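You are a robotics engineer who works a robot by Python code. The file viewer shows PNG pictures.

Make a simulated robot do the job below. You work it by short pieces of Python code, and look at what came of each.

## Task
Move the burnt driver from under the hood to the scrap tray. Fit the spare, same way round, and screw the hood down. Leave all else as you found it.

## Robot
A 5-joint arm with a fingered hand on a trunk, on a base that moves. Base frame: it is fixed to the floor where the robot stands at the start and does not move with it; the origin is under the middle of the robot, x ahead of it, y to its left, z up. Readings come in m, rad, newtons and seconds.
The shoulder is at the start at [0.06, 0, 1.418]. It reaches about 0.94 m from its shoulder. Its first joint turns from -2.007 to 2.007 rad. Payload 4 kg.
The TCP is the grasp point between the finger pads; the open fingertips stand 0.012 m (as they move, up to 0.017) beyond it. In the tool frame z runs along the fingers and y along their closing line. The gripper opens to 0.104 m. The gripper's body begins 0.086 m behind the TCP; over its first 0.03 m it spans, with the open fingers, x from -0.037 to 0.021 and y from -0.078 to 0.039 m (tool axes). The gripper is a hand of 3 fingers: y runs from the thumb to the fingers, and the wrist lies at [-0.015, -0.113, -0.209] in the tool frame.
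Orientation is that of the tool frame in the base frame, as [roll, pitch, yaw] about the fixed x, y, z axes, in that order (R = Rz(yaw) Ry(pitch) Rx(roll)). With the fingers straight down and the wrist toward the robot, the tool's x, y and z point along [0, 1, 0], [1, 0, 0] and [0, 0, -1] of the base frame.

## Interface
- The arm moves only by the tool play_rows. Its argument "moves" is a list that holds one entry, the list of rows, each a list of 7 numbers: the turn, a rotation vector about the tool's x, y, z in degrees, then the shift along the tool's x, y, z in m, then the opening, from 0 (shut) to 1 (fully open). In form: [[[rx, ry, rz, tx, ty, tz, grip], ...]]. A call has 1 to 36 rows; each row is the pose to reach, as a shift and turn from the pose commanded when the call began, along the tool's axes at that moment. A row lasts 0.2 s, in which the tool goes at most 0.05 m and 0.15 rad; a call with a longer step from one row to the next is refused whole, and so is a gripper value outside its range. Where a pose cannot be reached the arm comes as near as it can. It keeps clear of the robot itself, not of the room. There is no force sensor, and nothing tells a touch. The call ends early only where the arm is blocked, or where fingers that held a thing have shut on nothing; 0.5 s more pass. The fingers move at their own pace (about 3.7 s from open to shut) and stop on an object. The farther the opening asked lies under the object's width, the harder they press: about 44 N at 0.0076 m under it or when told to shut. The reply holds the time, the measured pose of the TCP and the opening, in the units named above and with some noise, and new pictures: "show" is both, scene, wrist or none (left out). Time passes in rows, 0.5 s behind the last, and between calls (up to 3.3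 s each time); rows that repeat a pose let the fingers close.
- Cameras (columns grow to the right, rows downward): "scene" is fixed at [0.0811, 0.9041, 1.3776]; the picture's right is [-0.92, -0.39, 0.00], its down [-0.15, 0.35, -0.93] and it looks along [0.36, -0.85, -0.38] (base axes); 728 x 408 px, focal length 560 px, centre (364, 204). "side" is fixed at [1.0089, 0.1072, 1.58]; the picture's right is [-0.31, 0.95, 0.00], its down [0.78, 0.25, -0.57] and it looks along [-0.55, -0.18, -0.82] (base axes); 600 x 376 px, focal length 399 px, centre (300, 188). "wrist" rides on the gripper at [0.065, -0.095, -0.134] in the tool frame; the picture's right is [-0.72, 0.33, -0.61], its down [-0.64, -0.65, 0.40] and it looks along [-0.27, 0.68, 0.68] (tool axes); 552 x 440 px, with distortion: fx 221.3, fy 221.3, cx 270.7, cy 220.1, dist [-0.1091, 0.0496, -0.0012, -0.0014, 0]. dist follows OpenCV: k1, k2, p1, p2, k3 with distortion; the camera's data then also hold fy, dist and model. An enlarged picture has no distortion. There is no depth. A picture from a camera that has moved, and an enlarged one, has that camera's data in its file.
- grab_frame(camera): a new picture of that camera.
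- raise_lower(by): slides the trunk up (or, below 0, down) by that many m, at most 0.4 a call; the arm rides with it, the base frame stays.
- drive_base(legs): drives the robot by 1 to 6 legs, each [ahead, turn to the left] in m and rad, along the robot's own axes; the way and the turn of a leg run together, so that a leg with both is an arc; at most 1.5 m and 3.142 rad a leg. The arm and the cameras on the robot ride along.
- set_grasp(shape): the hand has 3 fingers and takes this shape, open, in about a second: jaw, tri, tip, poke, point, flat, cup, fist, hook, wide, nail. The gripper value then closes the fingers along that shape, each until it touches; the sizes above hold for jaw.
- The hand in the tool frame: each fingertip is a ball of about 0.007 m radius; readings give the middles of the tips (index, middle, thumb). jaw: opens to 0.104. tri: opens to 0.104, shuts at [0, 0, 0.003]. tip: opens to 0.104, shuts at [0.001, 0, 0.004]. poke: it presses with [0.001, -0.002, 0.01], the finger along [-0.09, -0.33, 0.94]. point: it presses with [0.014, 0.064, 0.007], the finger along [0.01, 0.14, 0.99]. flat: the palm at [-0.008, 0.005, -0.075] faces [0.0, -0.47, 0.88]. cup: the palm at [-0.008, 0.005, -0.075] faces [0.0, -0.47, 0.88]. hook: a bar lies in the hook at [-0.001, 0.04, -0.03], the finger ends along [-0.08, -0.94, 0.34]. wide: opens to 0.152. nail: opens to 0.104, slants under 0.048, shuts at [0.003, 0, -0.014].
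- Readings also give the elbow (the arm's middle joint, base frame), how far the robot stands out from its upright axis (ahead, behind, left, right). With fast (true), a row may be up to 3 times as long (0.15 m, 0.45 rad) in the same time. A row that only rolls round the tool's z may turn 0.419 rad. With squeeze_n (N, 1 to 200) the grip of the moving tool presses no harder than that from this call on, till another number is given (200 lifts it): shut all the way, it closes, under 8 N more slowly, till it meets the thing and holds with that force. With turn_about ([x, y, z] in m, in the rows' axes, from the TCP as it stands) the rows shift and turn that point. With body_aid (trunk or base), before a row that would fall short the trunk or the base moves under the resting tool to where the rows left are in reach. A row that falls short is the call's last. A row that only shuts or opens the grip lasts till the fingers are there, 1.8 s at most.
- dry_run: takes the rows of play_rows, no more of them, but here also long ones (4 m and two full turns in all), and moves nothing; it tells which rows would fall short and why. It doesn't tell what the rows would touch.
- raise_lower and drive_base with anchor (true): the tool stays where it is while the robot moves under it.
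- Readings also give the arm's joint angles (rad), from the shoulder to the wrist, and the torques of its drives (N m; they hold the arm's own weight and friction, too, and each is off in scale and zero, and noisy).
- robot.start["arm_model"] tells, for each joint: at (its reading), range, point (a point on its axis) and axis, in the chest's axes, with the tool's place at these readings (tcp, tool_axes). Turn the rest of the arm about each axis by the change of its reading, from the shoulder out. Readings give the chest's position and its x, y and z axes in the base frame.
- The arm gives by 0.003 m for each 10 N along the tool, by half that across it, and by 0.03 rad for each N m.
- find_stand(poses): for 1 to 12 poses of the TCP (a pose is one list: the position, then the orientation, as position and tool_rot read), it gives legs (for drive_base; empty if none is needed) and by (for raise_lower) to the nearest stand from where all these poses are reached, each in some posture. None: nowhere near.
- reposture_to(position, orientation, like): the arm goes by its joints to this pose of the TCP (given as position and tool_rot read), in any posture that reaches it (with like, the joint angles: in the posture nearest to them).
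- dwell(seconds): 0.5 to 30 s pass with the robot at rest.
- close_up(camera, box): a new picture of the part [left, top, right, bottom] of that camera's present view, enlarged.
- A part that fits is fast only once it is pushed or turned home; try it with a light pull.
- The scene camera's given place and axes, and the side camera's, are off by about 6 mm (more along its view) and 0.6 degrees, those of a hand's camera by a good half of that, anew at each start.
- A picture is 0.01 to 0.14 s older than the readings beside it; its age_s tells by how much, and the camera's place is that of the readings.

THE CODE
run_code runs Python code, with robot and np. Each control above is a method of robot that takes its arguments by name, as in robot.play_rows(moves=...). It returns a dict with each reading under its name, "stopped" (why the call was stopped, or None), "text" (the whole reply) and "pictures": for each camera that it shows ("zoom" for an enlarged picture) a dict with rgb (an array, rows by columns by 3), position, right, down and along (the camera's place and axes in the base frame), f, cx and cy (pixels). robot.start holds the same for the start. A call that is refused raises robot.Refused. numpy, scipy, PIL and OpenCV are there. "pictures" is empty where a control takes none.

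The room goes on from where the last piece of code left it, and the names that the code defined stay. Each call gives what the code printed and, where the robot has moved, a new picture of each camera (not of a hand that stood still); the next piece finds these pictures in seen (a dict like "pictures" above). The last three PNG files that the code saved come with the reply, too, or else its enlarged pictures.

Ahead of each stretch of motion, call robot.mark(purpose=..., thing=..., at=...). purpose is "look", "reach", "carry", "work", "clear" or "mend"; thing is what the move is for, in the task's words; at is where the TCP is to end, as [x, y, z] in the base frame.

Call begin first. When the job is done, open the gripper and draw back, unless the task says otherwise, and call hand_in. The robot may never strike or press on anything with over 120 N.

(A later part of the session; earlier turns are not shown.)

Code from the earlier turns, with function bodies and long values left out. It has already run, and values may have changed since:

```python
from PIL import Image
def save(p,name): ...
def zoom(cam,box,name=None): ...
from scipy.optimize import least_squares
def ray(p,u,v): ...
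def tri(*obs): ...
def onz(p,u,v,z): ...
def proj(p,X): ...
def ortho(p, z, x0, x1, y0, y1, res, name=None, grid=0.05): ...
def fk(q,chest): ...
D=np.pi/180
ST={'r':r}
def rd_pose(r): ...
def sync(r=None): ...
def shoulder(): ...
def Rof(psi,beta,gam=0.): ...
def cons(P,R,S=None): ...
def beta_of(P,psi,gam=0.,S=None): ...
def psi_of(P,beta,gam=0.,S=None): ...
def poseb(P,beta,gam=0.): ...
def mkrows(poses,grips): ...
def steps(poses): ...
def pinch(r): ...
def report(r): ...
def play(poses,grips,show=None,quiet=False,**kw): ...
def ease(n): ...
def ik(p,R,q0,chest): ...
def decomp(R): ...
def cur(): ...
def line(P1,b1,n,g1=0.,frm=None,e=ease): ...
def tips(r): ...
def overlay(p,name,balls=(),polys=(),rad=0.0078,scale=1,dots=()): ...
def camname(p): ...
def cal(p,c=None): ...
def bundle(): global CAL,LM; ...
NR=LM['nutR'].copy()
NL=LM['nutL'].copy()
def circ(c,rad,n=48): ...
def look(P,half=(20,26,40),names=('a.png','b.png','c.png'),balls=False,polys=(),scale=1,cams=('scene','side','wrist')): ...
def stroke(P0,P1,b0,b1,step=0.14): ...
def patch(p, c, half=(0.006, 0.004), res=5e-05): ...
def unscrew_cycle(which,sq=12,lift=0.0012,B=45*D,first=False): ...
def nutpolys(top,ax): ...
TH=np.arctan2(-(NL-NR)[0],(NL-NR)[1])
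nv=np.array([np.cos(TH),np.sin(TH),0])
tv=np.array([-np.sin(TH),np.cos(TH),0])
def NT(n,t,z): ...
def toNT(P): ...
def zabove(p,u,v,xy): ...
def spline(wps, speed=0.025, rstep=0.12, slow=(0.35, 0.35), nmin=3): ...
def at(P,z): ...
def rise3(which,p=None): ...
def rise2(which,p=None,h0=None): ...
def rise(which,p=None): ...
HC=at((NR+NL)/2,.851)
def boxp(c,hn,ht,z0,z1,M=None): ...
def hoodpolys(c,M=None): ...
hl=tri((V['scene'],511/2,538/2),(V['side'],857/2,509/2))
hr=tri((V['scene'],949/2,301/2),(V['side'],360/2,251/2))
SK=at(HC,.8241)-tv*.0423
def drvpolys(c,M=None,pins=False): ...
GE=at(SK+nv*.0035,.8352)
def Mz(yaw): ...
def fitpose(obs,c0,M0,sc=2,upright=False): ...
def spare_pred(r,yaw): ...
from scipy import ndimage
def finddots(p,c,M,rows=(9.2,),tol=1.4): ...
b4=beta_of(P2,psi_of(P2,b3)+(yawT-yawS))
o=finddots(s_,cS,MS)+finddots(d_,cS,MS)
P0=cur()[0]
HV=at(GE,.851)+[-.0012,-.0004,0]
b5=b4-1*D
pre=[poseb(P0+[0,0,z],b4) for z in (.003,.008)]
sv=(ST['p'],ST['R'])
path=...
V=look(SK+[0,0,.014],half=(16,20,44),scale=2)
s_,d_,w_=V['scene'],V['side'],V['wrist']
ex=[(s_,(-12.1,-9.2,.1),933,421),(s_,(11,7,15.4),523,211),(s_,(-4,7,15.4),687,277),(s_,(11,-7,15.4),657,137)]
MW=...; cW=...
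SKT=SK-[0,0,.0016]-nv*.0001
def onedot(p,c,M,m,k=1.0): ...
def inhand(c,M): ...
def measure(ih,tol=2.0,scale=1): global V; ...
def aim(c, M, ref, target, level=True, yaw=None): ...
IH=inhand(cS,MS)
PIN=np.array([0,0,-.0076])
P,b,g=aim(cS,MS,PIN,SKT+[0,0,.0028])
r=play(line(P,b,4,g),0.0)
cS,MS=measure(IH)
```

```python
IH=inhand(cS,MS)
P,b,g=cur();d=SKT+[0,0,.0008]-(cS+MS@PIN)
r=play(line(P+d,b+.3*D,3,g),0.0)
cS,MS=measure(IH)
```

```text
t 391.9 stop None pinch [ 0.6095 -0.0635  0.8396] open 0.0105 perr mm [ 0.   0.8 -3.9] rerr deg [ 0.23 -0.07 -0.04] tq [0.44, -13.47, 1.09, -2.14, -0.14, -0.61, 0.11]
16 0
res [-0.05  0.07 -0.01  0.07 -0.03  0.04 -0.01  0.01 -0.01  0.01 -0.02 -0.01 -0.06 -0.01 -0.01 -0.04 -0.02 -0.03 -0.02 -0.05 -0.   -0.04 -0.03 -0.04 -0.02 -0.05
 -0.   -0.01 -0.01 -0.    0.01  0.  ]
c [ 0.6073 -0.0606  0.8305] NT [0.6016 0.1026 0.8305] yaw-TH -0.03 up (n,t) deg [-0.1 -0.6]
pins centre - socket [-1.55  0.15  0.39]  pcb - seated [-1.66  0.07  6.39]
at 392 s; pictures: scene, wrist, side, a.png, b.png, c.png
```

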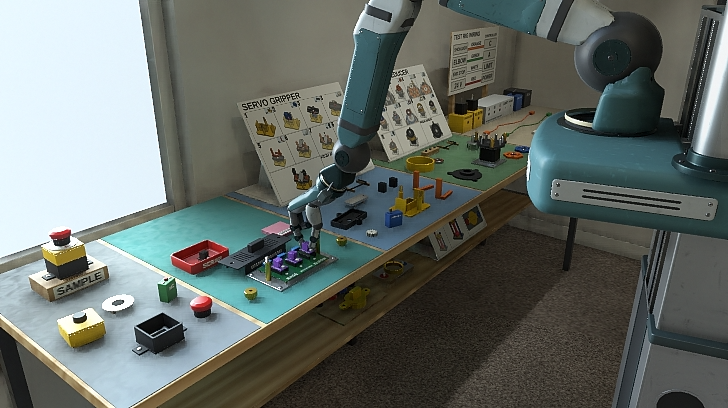

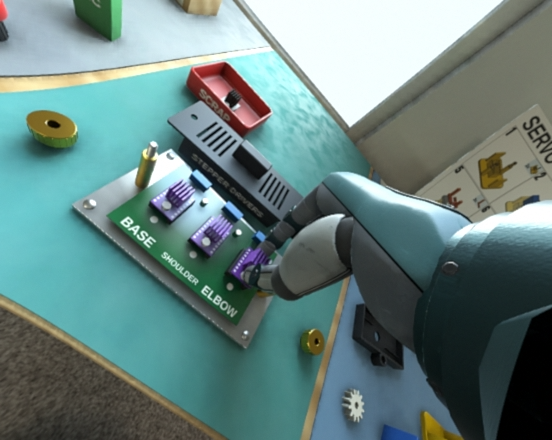

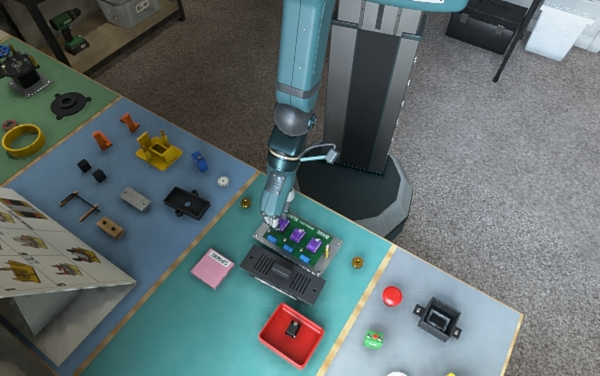

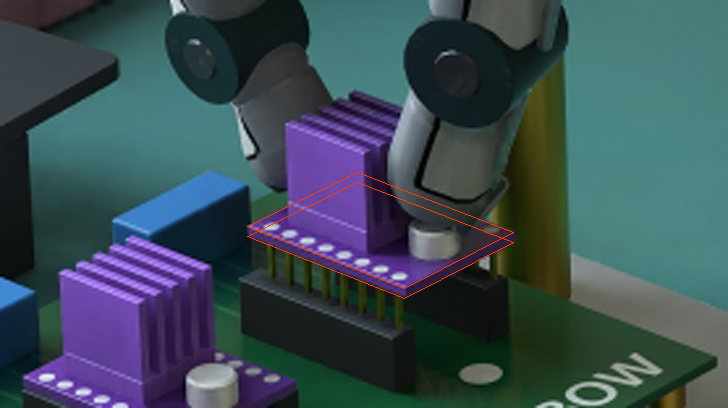

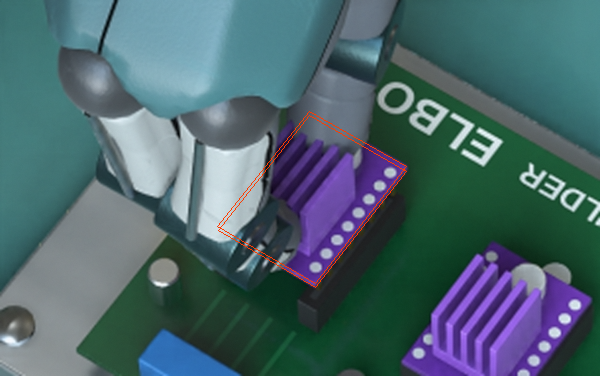

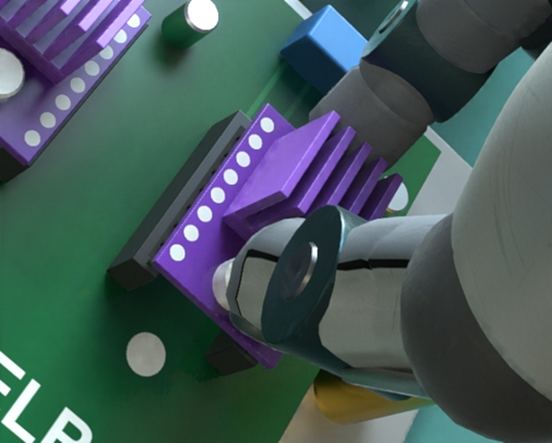

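```python
IH=inhand(cS,MS)
P,b,g=cur()
r=play(line(P+nv*.0009,b,2,g),0.0)
cS,MS=measure(IH)
```

```text
t 392.7 stop None pinch [ 0.611  -0.0644  0.843 ] open 0.0105 perr mm [ 0.6  0.1 -0.5] rerr deg [ 0.12 -0.05 -0.03] tq [0.2, -13.47, 1.24, -2.1, -0.17, -0.45, 0.14]
16 0
res [-0.03  0.07 -0.04  0.08 -0.03  0.05 -0.03  0.02 -0.04  0.02 -0.03  0.01 -0.08 -0.01 -0.06 -0.01  0.01 -0.06 -0.02 -0.08 -0.01 -0.07 -0.03 -0.06 -0.04 -0.05
  0.   -0.03 -0.06 -0.02 -0.01 -0.02]
c [ 0.6079 -0.0615  0.8317] NT [0.6025 0.1018 0.8317] yaw-TH -0.11 up (n,t) deg [-0.1 -0.5]
pins centre - socket [-0.69 -0.64  1.57]  pcb - seated [-0.8  -0.71  7.57]
at 393 s; pictures: scene, wrist, side, a.png, b.png, c.png
```

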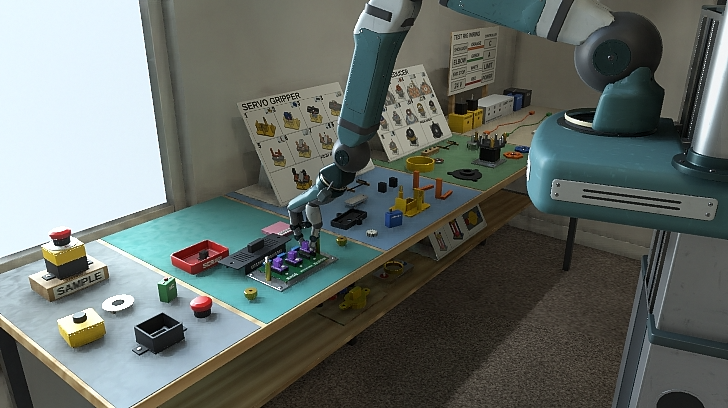

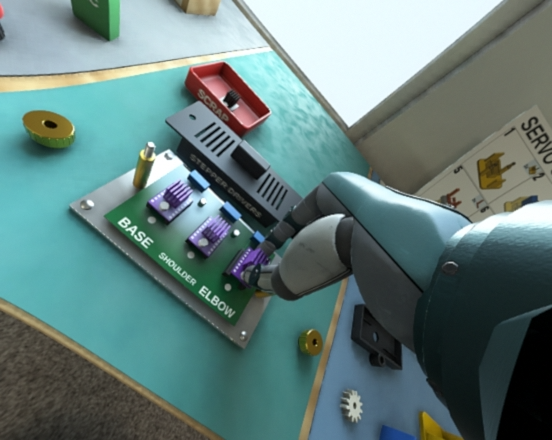

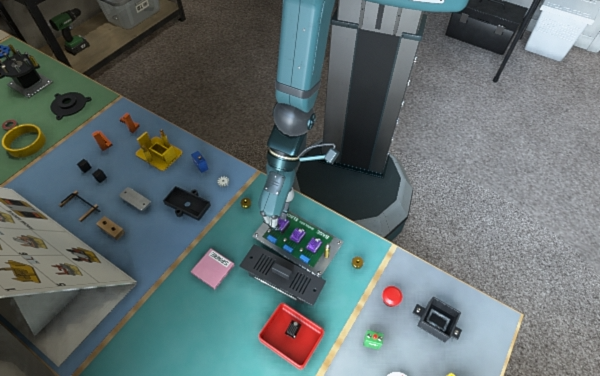

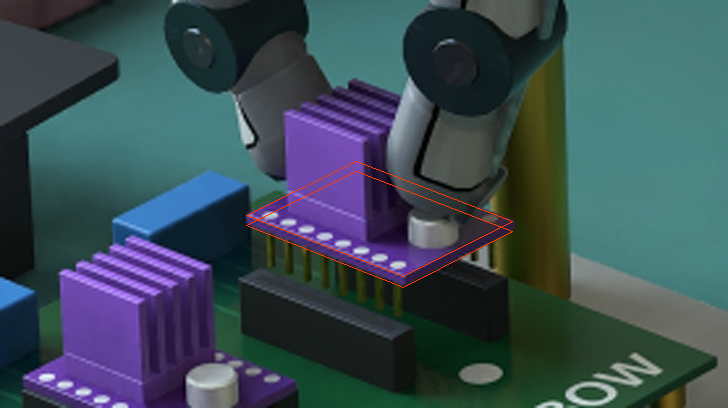

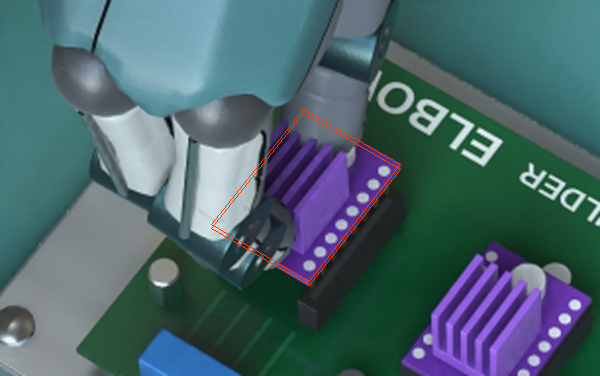

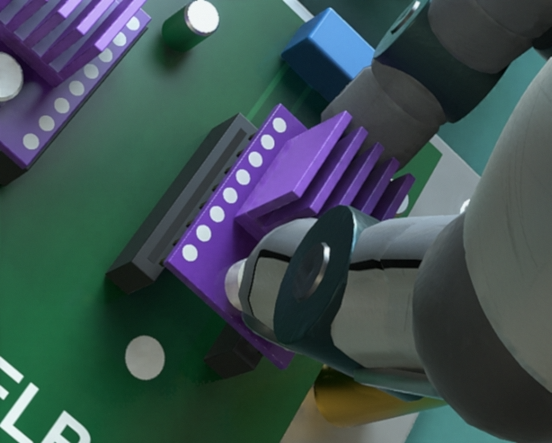

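```python
IH=inhand(cS,MS)
P,b,g=cur();P=P+nv*.0004+tv*.00035
robot.mark(purpose='work',thing='spare driver: press into the ELBOW socket',at=list(map(float,poseb(P-[0,0,.009],b,g)[0])))
r=play([poseb(P-[0,0,z],b,g) for z in (.0003,.0012,.0024,.0036)],0.0)
cS,MS=measure(IH,tol=2.5)
```

```text
t 393.9 stop None pinch [ 0.6116 -0.063   0.8381] open 0.0105 perr mm [ 0.8  1.3 -1.8] rerr deg [ 0.14  0.07 -0.18] tq [0.23, -12.8, 1.27, -2.25, -0.18, -0.55, 0.15]
16 0
res [-0.01  0.01  0.04  0.02  0.04 -0.01  0.06 -0.03  0.04 -0.03  0.04 -0.05  0.   -0.05  0.05 -0.04  0.05  0.01  0.01 -0.02  0.01  0.03  0.02  0.02 -0.01  0.05
  0.03  0.06 -0.02  0.07  0.04  0.08]
c [ 0.6089 -0.0613  0.8277] NT [0.6034 0.1023 0.8277] yaw-TH 0.17 up (n,t) deg [ 0.  -0.5]
pins centre - socket [ 0.19 -0.16 -2.41]  pcb - seated [ 0.09 -0.23  3.59]
at 394 s; pictures: scene, wrist, side, a.png, b.png, c.png
```

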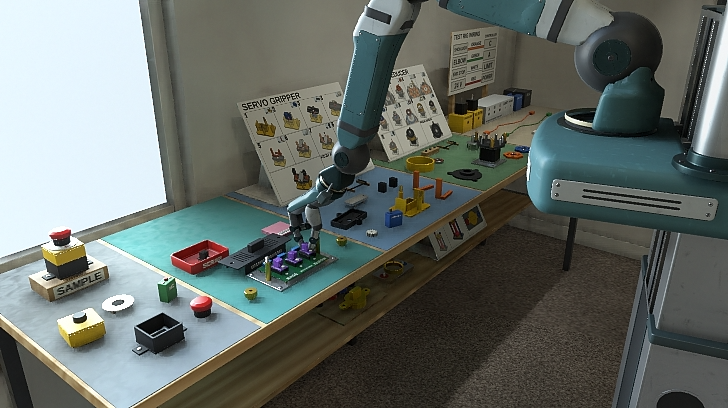

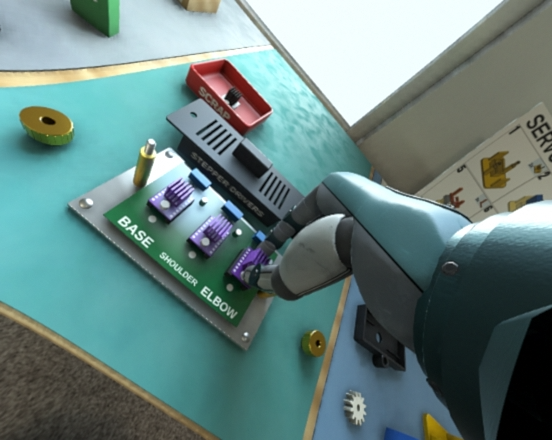

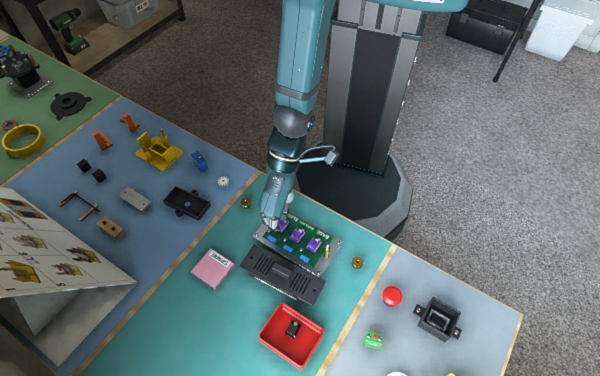

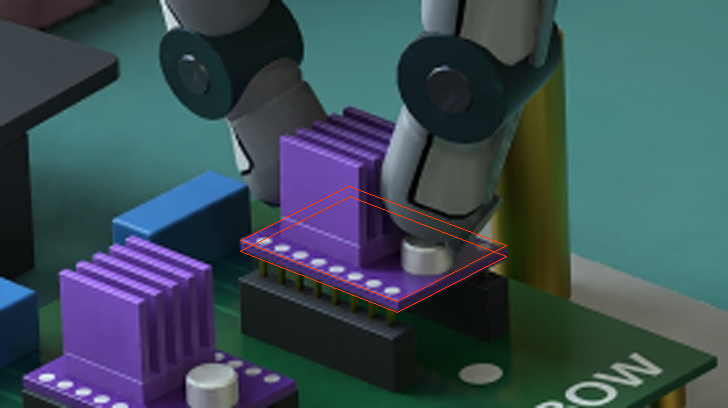

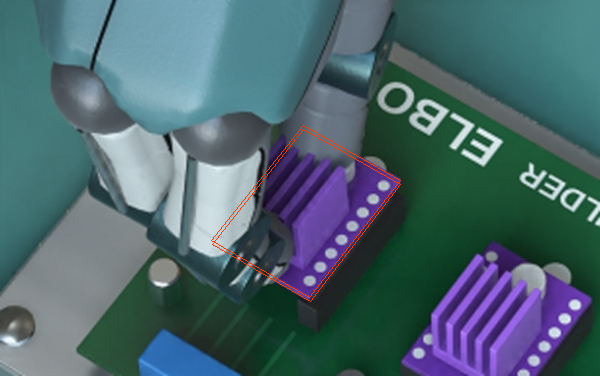

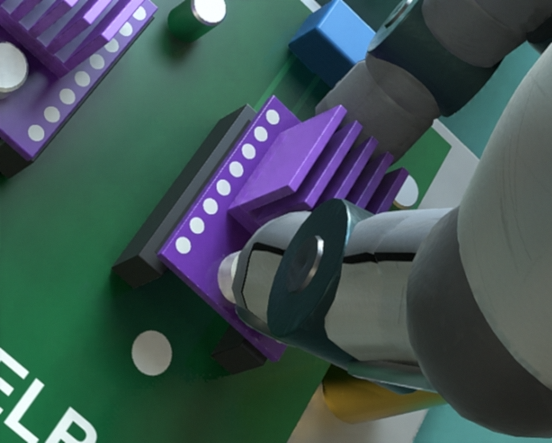

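```python
IH=inhand(cS,MS)
P,b,g=cur();PIN0=P.copy()
r=play([poseb(P-[0,0,z],b,g) for z in (.0005,.0015,.003,.0045,.006,.007,.0075)],0.0,squeeze_n=20)
cS,MS=measure(inhand(SK+[0,0,.001],Mz(TH)),tol=2.2)
```

```text
t 395.4 stop None pinch [ 0.6109 -0.0611  0.8351] open 0.0113 perr mm [1.3 2.3 2.1] rerr deg [ 0.26  0.1  -0.17] tq [0.45, -10.88, 1.21, -1.79, -0.18, -0.29, -0.02]
16 0
res [-0.01 -0.13  0.05 -0.09  0.02 -0.07  0.06 -0.05  0.09 -0.04  0.1  -0.01  0.04  0.02  0.13  0.05  0.05  0.    0.11 -0.    0.06  0.02 -0.    0.06  0.05  0.08
  0.01  0.1  -0.04  0.14  0.01  0.15]
c [ 0.6088 -0.0608  0.8242] NT [0.6031 0.1028 0.8242] yaw-TH 0.08 up (n,t) deg [-0.  0.]
pins centre - socket [-0.04  0.22 -5.91]  pcb - seated [-0.14  0.22  0.09]
at 395 s; pictures: scene, wrist, side, a.png, b.png, c.png
```

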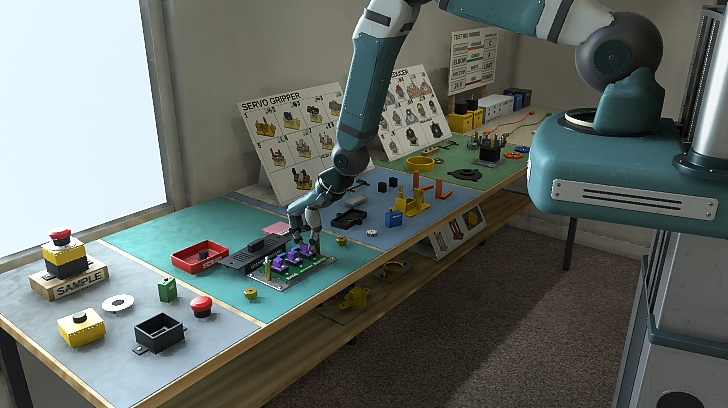

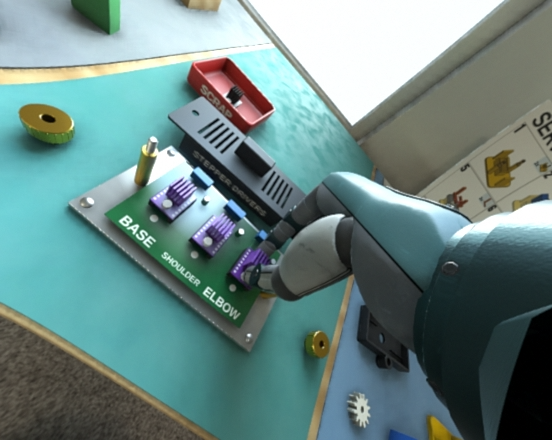

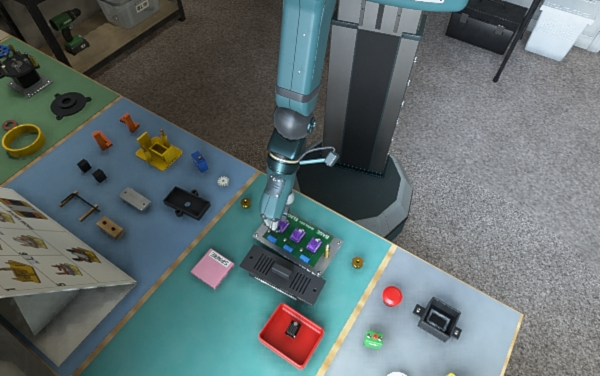

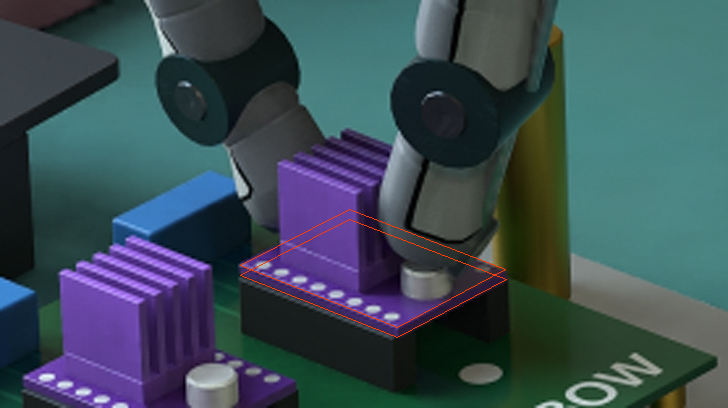

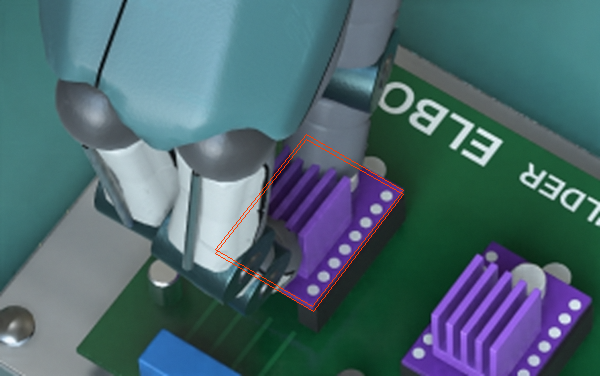

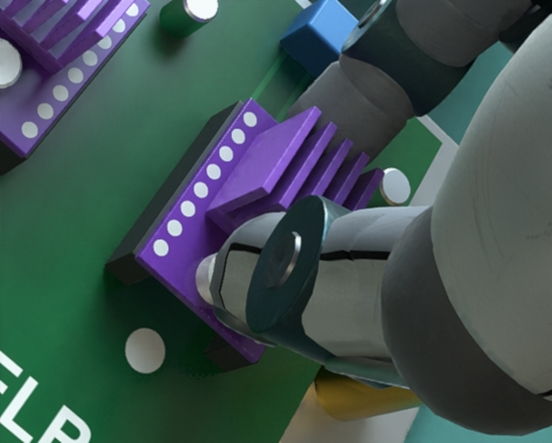

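```python
r=play([poseb(PIN0-[0,0,z],b,g) for z in (.009,.0105,.0115)],0.0)
cS,MS=measure(inhand(SK,Mz(TH)),tol=1.5)
robot.mark(purpose='work',thing='spare driver: light pull to check the fit',at=list(map(float,poseb(PIN0-[0,0,.001],b,g)[0])))
r=play([poseb(PIN0-[0,0,z],b,g) for z in (.009,.006,.004,.003,.002,.001,.0005)],0.0,squeeze_n=2)
cS,MS=measure(inhand(SK,Mz(TH)),tol=2.5)
```

```text
t 396.5 stop None pinch [ 0.6104 -0.0635  0.8342] open 0.0108 perr mm [ 0.8 -0.1  5.2] rerr deg [ 0.25  0.05 -0.28] tq [0.73, -8.2, 1.31, 0.11, -0.16, 0.32, -0.12]
16 0
res [-0.   -0.12  0.03 -0.07  0.02 -0.06  0.08 -0.06  0.11 -0.04  0.07 -0.01  0.04  0.02  0.12  0.04  0.05  0.    0.1  -0.    0.06  0.02 -0.02  0.05  0.05  0.08
  0.    0.08 -0.04  0.13  0.01  0.14]
c [ 0.6088 -0.0608  0.8242] NT [0.6031 0.1028 0.8242] yaw-TH 0.03 up (n,t) deg [0. 0.]
pins centre - socket [-0.05  0.22 -5.9 ]  pcb - seated [-0.15  0.22  0.1 ]
t 398.1 stop None pinch [ 0.6125 -0.0634  0.8369] open 0.0108 perr mm [ 1.7  0.4 -2.2] rerr deg [ 0.14  0.07 -0.14] tq [0.95, -14.71, 1.55, -3.06, -0.22, -0.9, 0.09]
16 0
res [ 0.04  0.02  0.08  0.01  0.04 -0.01  0.08 -0.04  0.06 -0.06  0.04 -0.06  0.01 -0.07  0.08 -0.08  0.01  0.05  0.04  0.04  0.04  0.05 -0.02  0.05  0.05  0.07
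  0.04  0.07 -0.02  0.07  0.08  0.09]
c [ 0.6089 -0.0608  0.8241] NT [0.6032 0.1028 0.8241] yaw-TH 0.41 up (n,t) deg [-0. -0.]
pins centre - socket [ 0.04  0.22 -5.95]  pcb - seated [-0.06  0.22  0.05]
at 398 s; pictures: scene, wrist, side, a.png, b.png, c.png
```

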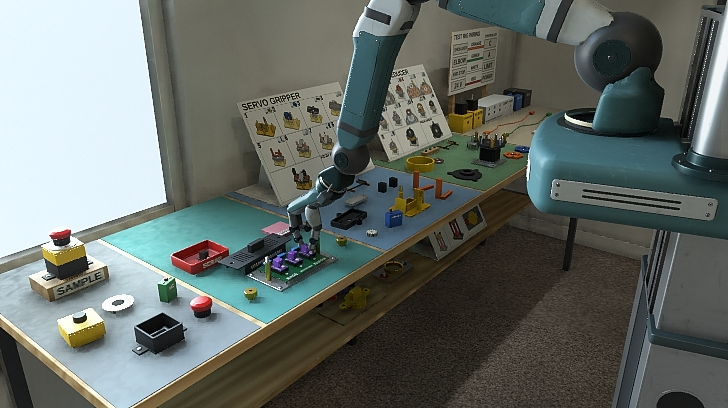

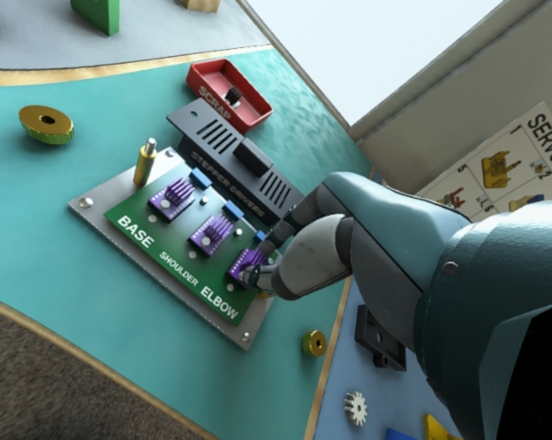

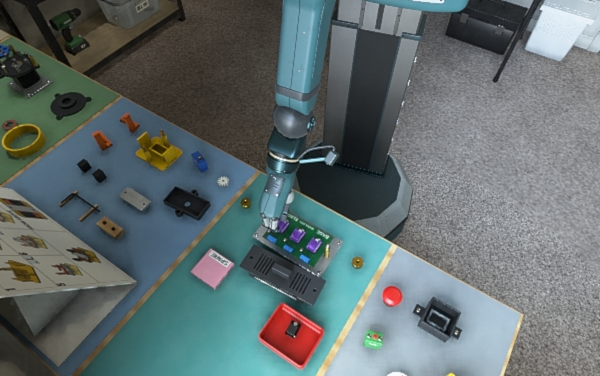

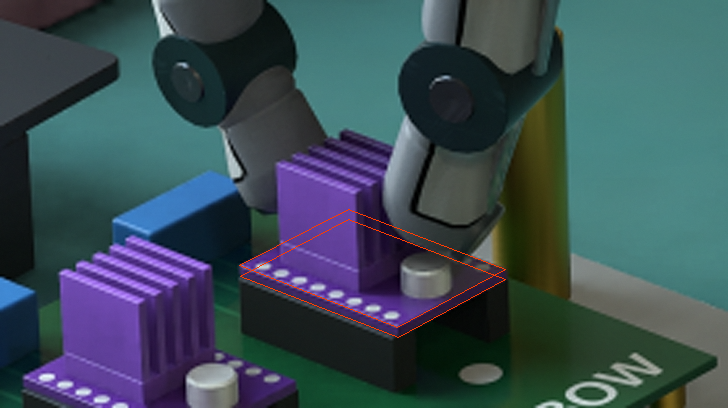

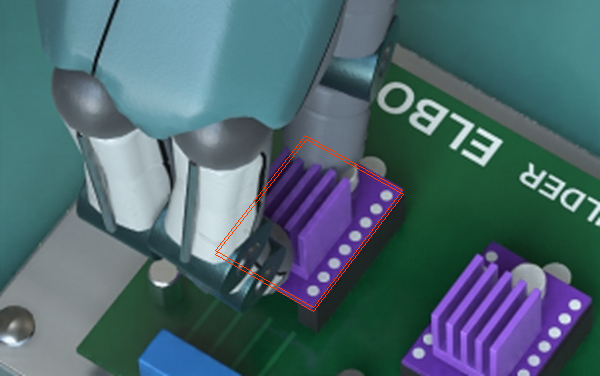

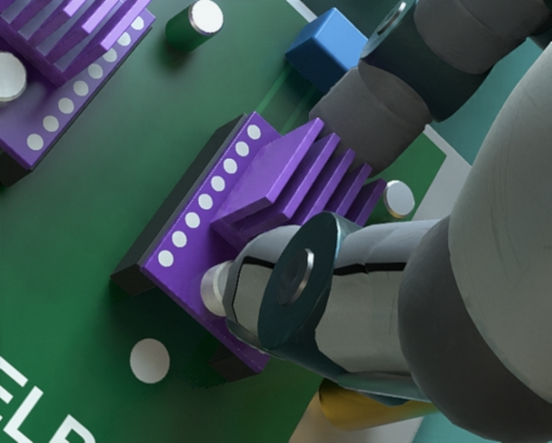

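```python
HP=at((hl[0]+hr[0])/2,.8258);yawH=np.arctan2(-(hl[0]-hr[0])[0],(hl[0]-hr[0])[1]);print(toNT(HP),(yawH-TH)/D)
V=look(HP,half=(48,52,100),cams=('scene','side'),polys=hoodpolys(HP,Mz(yawH))[6:12],scale=2)
```

```text
[0.6943 0.1677 0.8258] 4.791473116900964
at 398 s; pictures: a.png, b.png
```

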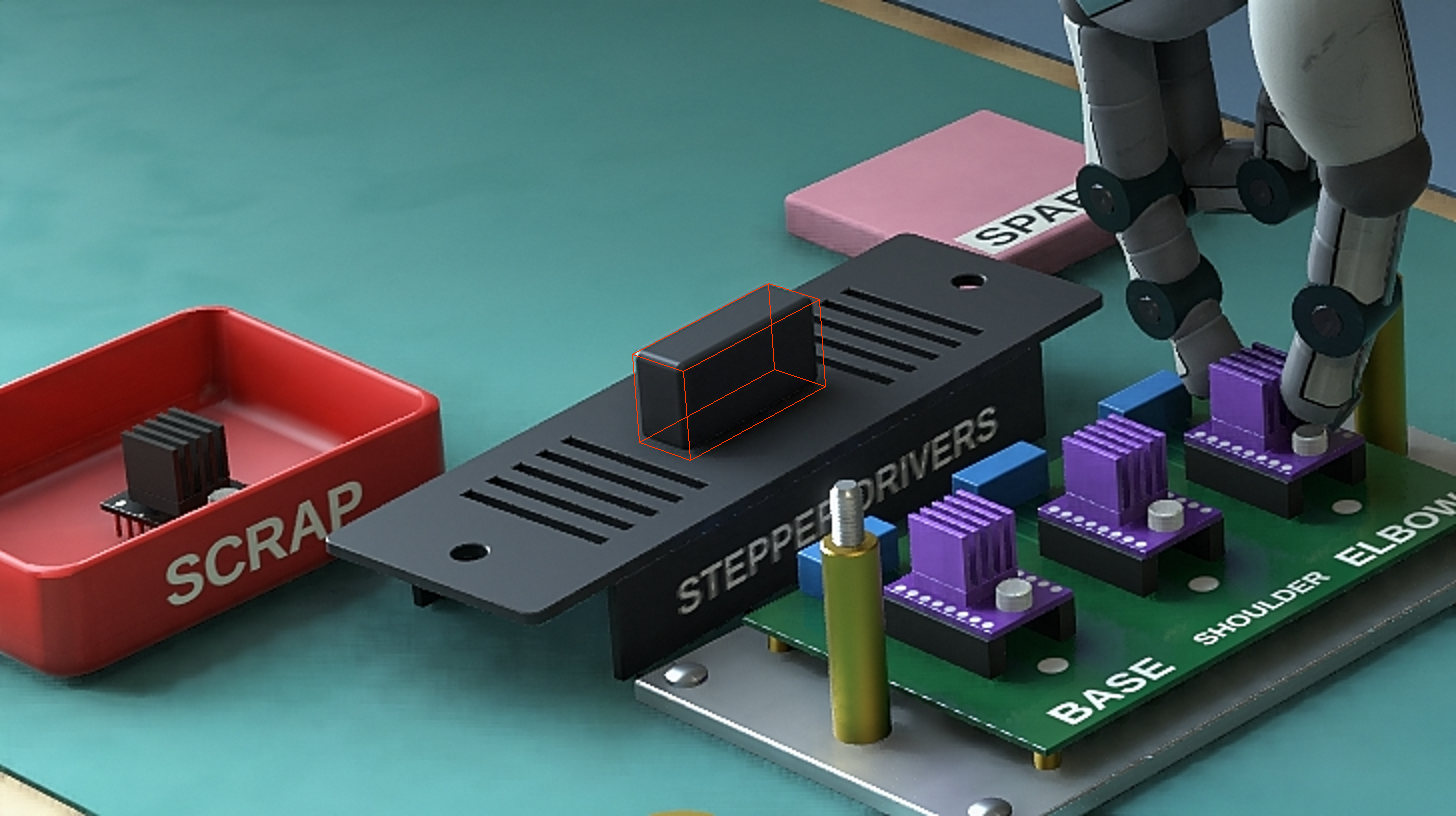

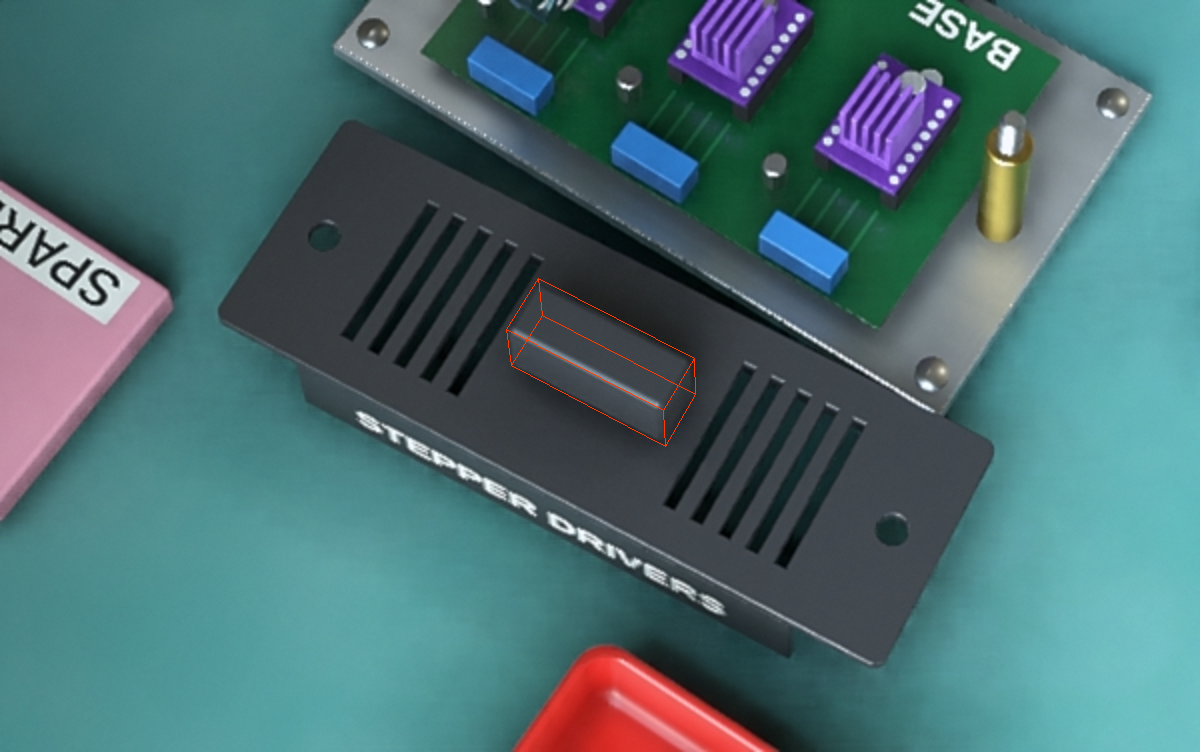

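```python
HP=at(HP,.827);bH2=12*D
GH2=at(HP,.8385)+tv*.0005+[-.0005,0,.0012]
P0,b0,g0=cur()
robot.mark(purpose='clear',thing='spare driver, fitted',at=list(map(float,at(P0,.885))))
path=[poseb(P0,b0,g0)]+spline([(at(P0,.86),b0),(at(P0+(GH2-P0)*.3,.888),5*D)],speed=.016)
r=play(path,[0.024]+list(np.linspace(.026,.055,len(path)-1)))
cS,MS=measure(inhand(SK,Mz(TH)),tol=1.5)
robot.mark(purpose='reach',thing='hood, by its tab',at=list(map(float,poseb(GH2,bH2)[0])))
r=robot.set_grasp(shape='jaw');ST['r']=r
path=spline([(at(P0+(GH2-P0)*.85,.885),bH2),(at(GH2,.865),bH2),(GH2,bH2)],speed=.0095)
r=play(path,list(np.linspace(.098,.028,len(path))));print(len(path),r['fingertips'],toNT(pinch(r))-toNT(HP))
r=play([poseb(GH2,bH2)]*2,0.0,squeeze_n=15);print(r['fingertips']);RH2=r
V=look(HP,half=(48,52,100),cams=('scene','side'),polys=hoodpolys(HP)[-2:],scale=2)
```

```text
t 400.0 stop None pinch [ 0.6413 -0.0516  0.8873] open 0.0523 perr mm [ 0.7  0.  -0.3] rerr deg [-0.02 -0.03 -0.01] tq [-0.01, -13.01, 1.15, -2.9, -0.17, -0.6, 0.2]
16 0
res [ 0.03  0.01  0.08  0.01  0.04 -0.01  0.07 -0.05  0.06 -0.06  0.03 -0.06  0.06 -0.08  0.08 -0.06 -0.01  0.05  0.03  0.04  0.05  0.04 -0.    0.06  0.06  0.08
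  0.02  0.08 -0.    0.05  0.07  0.11]
c [ 0.6089 -0.0608  0.8241] NT [0.6032 0.1028 0.8241] yaw-TH 0.39 up (n,t) deg [-0.  0.]
pins centre - socket [ 0.04  0.22 -5.96]  pcb - seated [-0.06  0.22  0.04]
t 404.6 stop None pinch [ 0.7127 -0.0187  0.8387] open 0.0281 perr mm [-0.1  0.8 -1.4] rerr deg [-0.05 -0.08 -0.03] tq [0.25, -14.13, 1.35, -3.29, -0.21, -0.56, 0.14]
15 [[0.0056, 0.02, 0.0039], [-0.011, 0.0213, 0.0037], [-0.0003, -0.024, 0.0031]] [-0.0021  0.0033  0.0117]
t 405.9 stop None pinch [ 0.7134 -0.0186  0.8389] open 0.0107 perr mm [-0.2  0.6 -1.6] rerr deg [-0.05 -0.08 -0.03] tq [0.23, -14.7, 1.17, -3.88, -0.21, -0.6, 0.16]
[[0.0059, 0.0101, 0.0034], [-0.011, 0.0135, 0.004], [0.0007, -0.0129, 0.0031]]
at 406 s; pictures: scene, wrist, side, c.png, a.png, b.png
```

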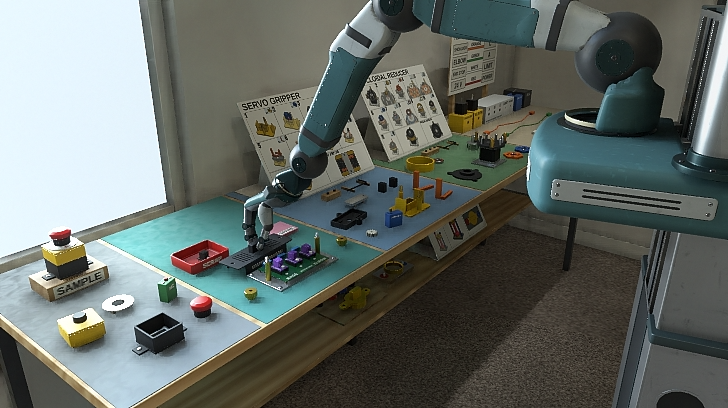

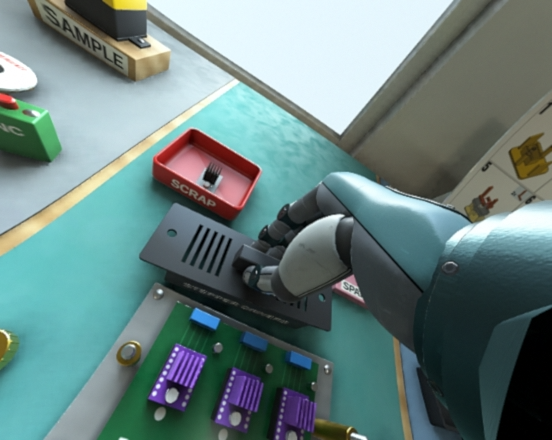

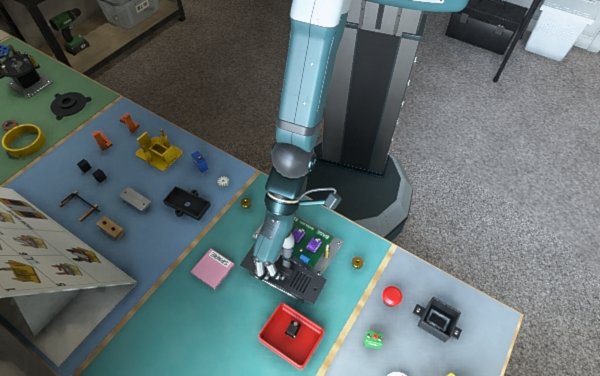

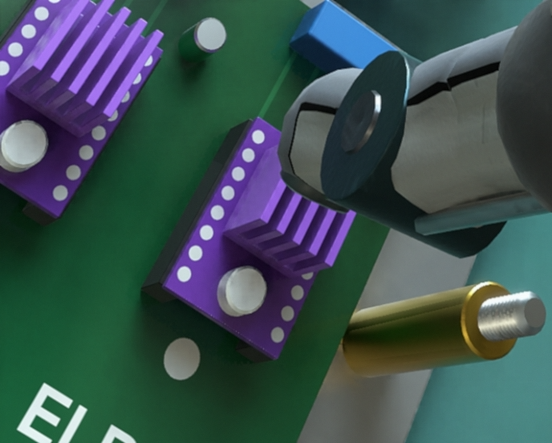

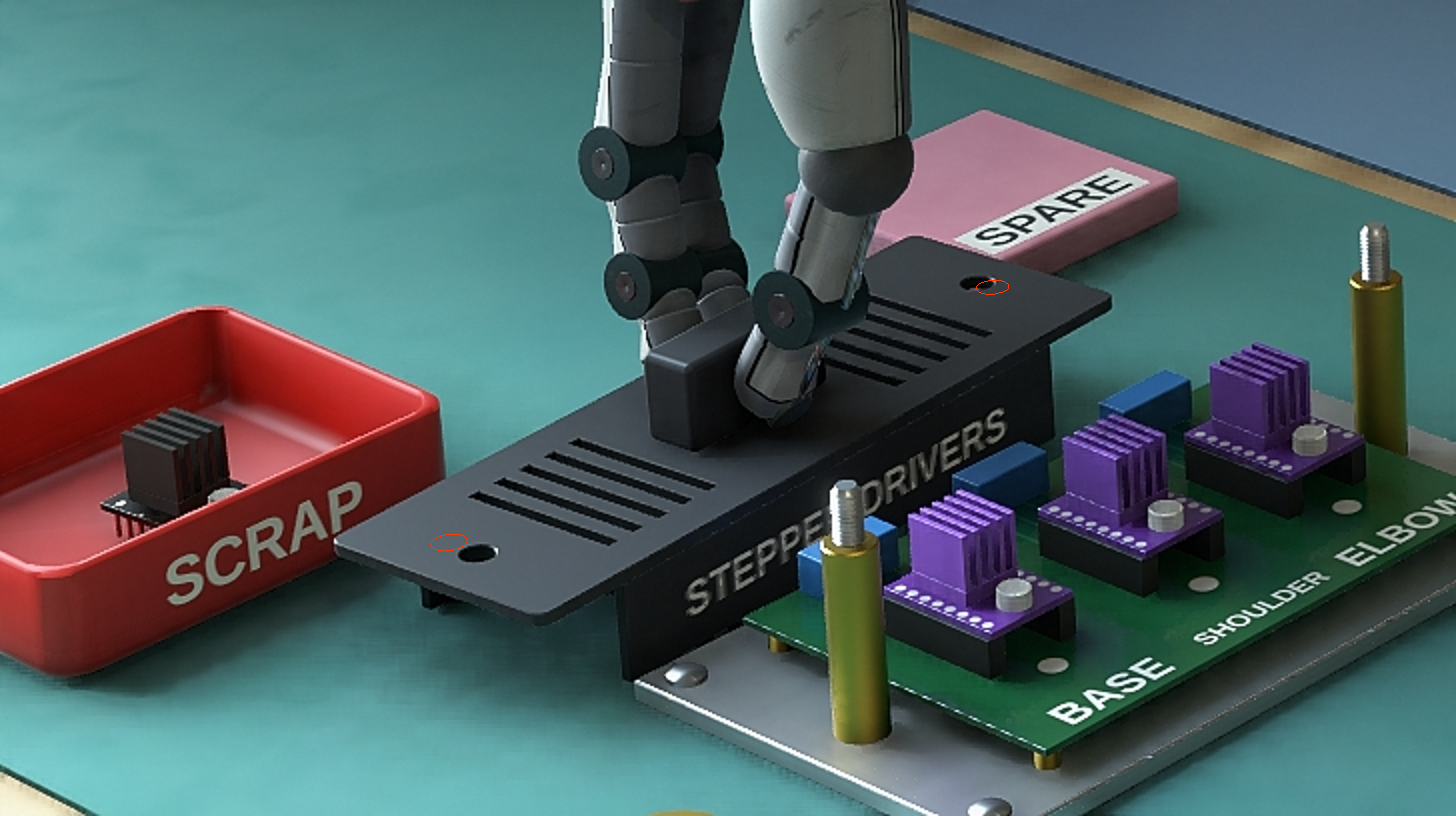

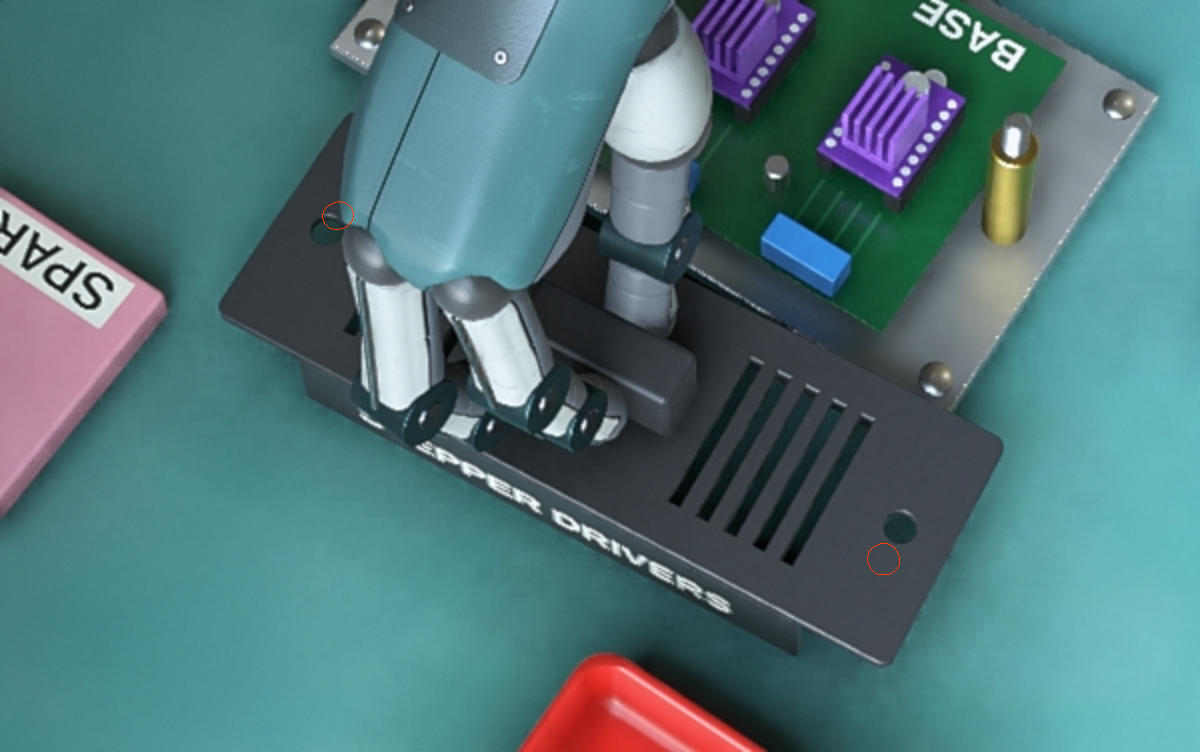

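```python
dH2=at(HC-HP,0)+nv*.0015
HVH=GH2+dH2+[0,0,.877-.827]
robot.mark(purpose='carry',thing='hood back onto its studs',at=list(map(float,poseb(GH2+dH2+[0,0,.024],bH2)[0])))
P0=cur()[0]
path=spline([(P0+[0,0,.02]+nv*.002,bH2),(at(P0+dH2*.08,.892),bH2),(at(P0+dH2*.5,.909),bH2),(at(P0+dH2*.97,.904),bH2+1*D),(HVH,bH2+1*D)],speed=.014,slow=(.25,.25))
print(len(path),steps(path))
r=play(path,0.0);print(r['fingertips'])
def hoodlook(z,scale=2):
    out={};ims=[]
    for k,N in(('L',NL),('R',NR)):
        v=look(at(N,(z+.858)/2),half=(12,14,22),names=(None,None,None));out[k]=v
    rows=[]
    for cam,nm in zip(('scene','side','wrist'),('a.png','b.png','c.png')):
        Image.fromarray(np.hstack([out[k][cam]['rgb'] for k in 'LR'])).save(nm)
    return out
HL=hoodlook(.877)
```

```text
14 (np.float64(0.015952861765079214), 0.012867609836672324)
t 409.0 stop None pinch [ 0.6218 -0.0162  0.8888] open 0.0108 perr mm [ 0.6  1.3 -1.8] rerr deg [-0.21 -0.07  0.26] tq [0.01, -12.84, 1.21, -2.22, -0.2, -0.67, 0.25]
[[0.0059, 0.0101, 0.0034], [-0.0104, 0.0122, 0.0032], [0.0007, -0.0129, 0.0031]]
at 409 s; pictures: scene, wrist, side, a.png, b.png, c.png
```

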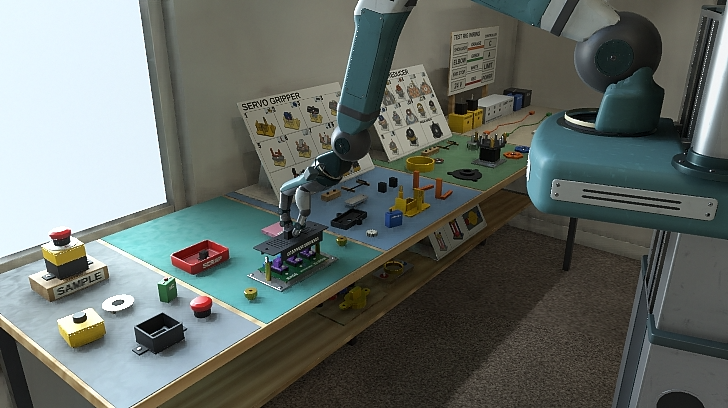

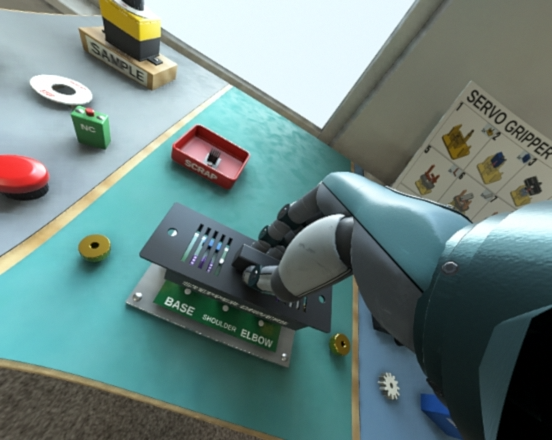

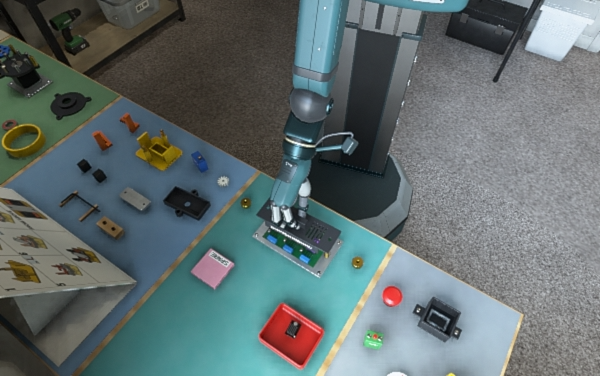

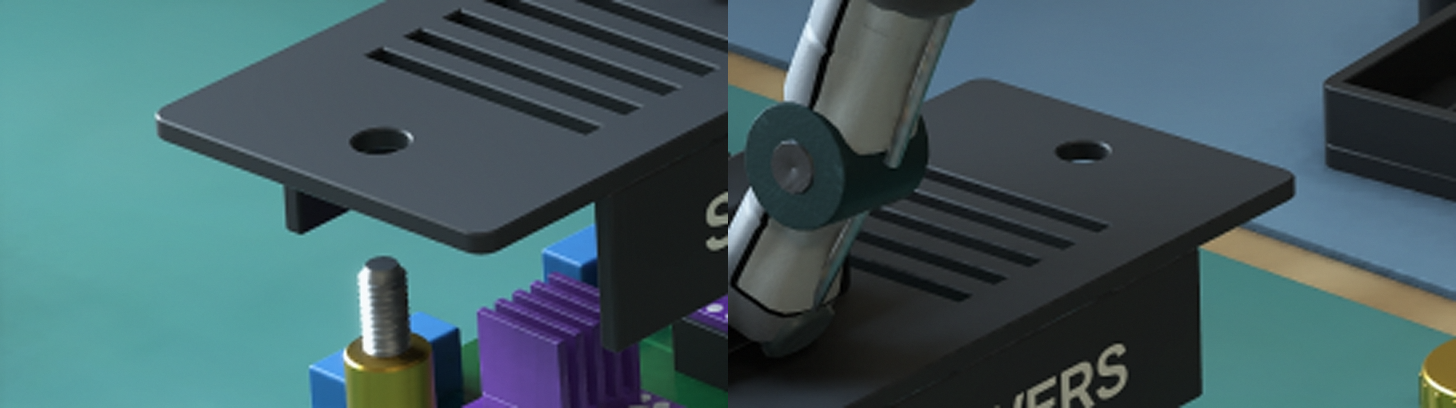

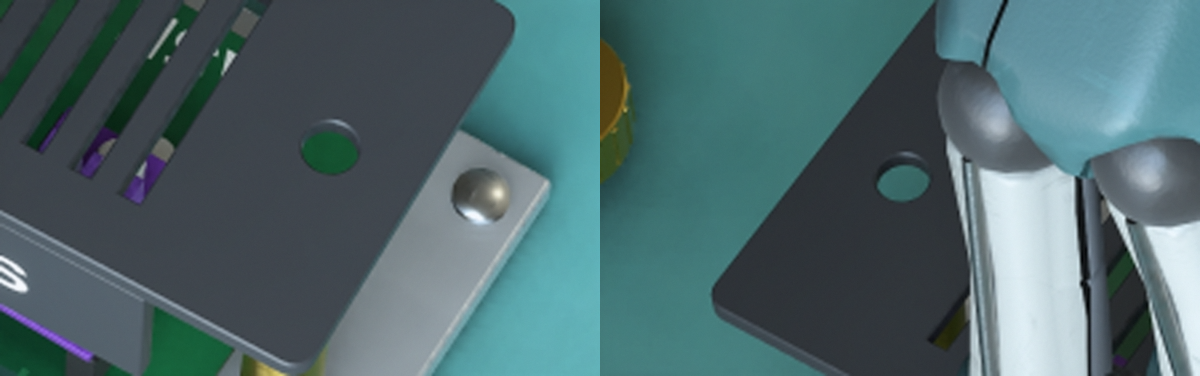

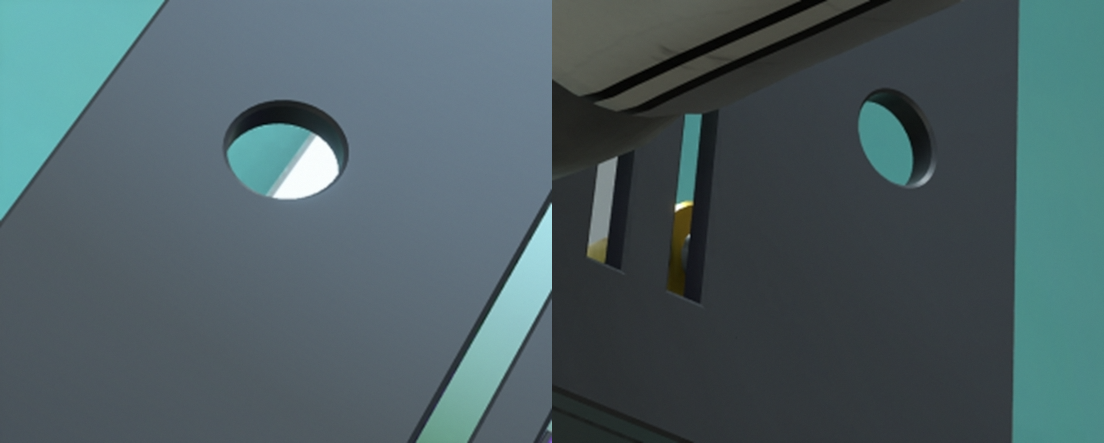

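```python
def holes(sL,sR,dL,dR):
    a,ea=tri((HL['L']['scene'],*sL),(HL['L']['side'],*dL));b_,eb=tri((HL['R']['scene'],sR[0]-728,sR[1]),(HL['R']['side'],dR[0]-600,dR[1]))
    print('L hole - stud tip',np.round(toNT(a-at(NL,.86))*1e3,2),np.round(ea*1e3,2),' R',np.round(toNT(b_-at(NR,.86))*1e3,2),np.round(eb*1e3,2))
    y=(a-b_)/np.linalg.norm(a-b_);x=np.cross(y,[0,0,1]);x/=np.linalg.norm(x)
    return (a+b_)/2,np.stack([x,y,np.cross(x,y)],1)
cH,MH=holes((381,141),(1083.5,151.5),(330.5,146),(903,176))
print('roll check',[np.round(toNT(tri((HL['L']['scene'],*s),(HL['L']['side'],*d))[0])*1e3,1) for s,d in(((158,114),(297,364)),((478,236),(513,17)))])
P,b,g=aim(cH,MH,np.zeros(3),at(HC,.8675),level=False)
```

```text
L hole - stud tip [-2.61  1.04 18.41] [ 0.02  0.02 -0.01]  R [ 2.75  1.19 16.53] [ 0.01  0.01 -0.01]
roll check [array([628.3, 231.6, 878.1]), array([572.6, 229.8, 878.5])]
aim: dP mm [-0.14 -1.47 -9.99] beta 14.54 gam 0.0 t-tilt -2.25
at 409 s; pictures: none, as the robot has not moved
```

```python
r=play(line(P,b,5,g),0.0)
HL=hoodlook(.8675)
```

```text
t 410.5 stop None pinch [ 0.6218 -0.0181  0.8788] open 0.0108 perr mm [ 1.   0.8 -1.8] rerr deg [ 0.07 -0.31  0.01] tq [0.16, -13.16, 0.99, -2.5, -0.14, -0.63, 0.23]
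at 410 s; pictures: scene, wrist, side, a.png, b.png, c.png
```

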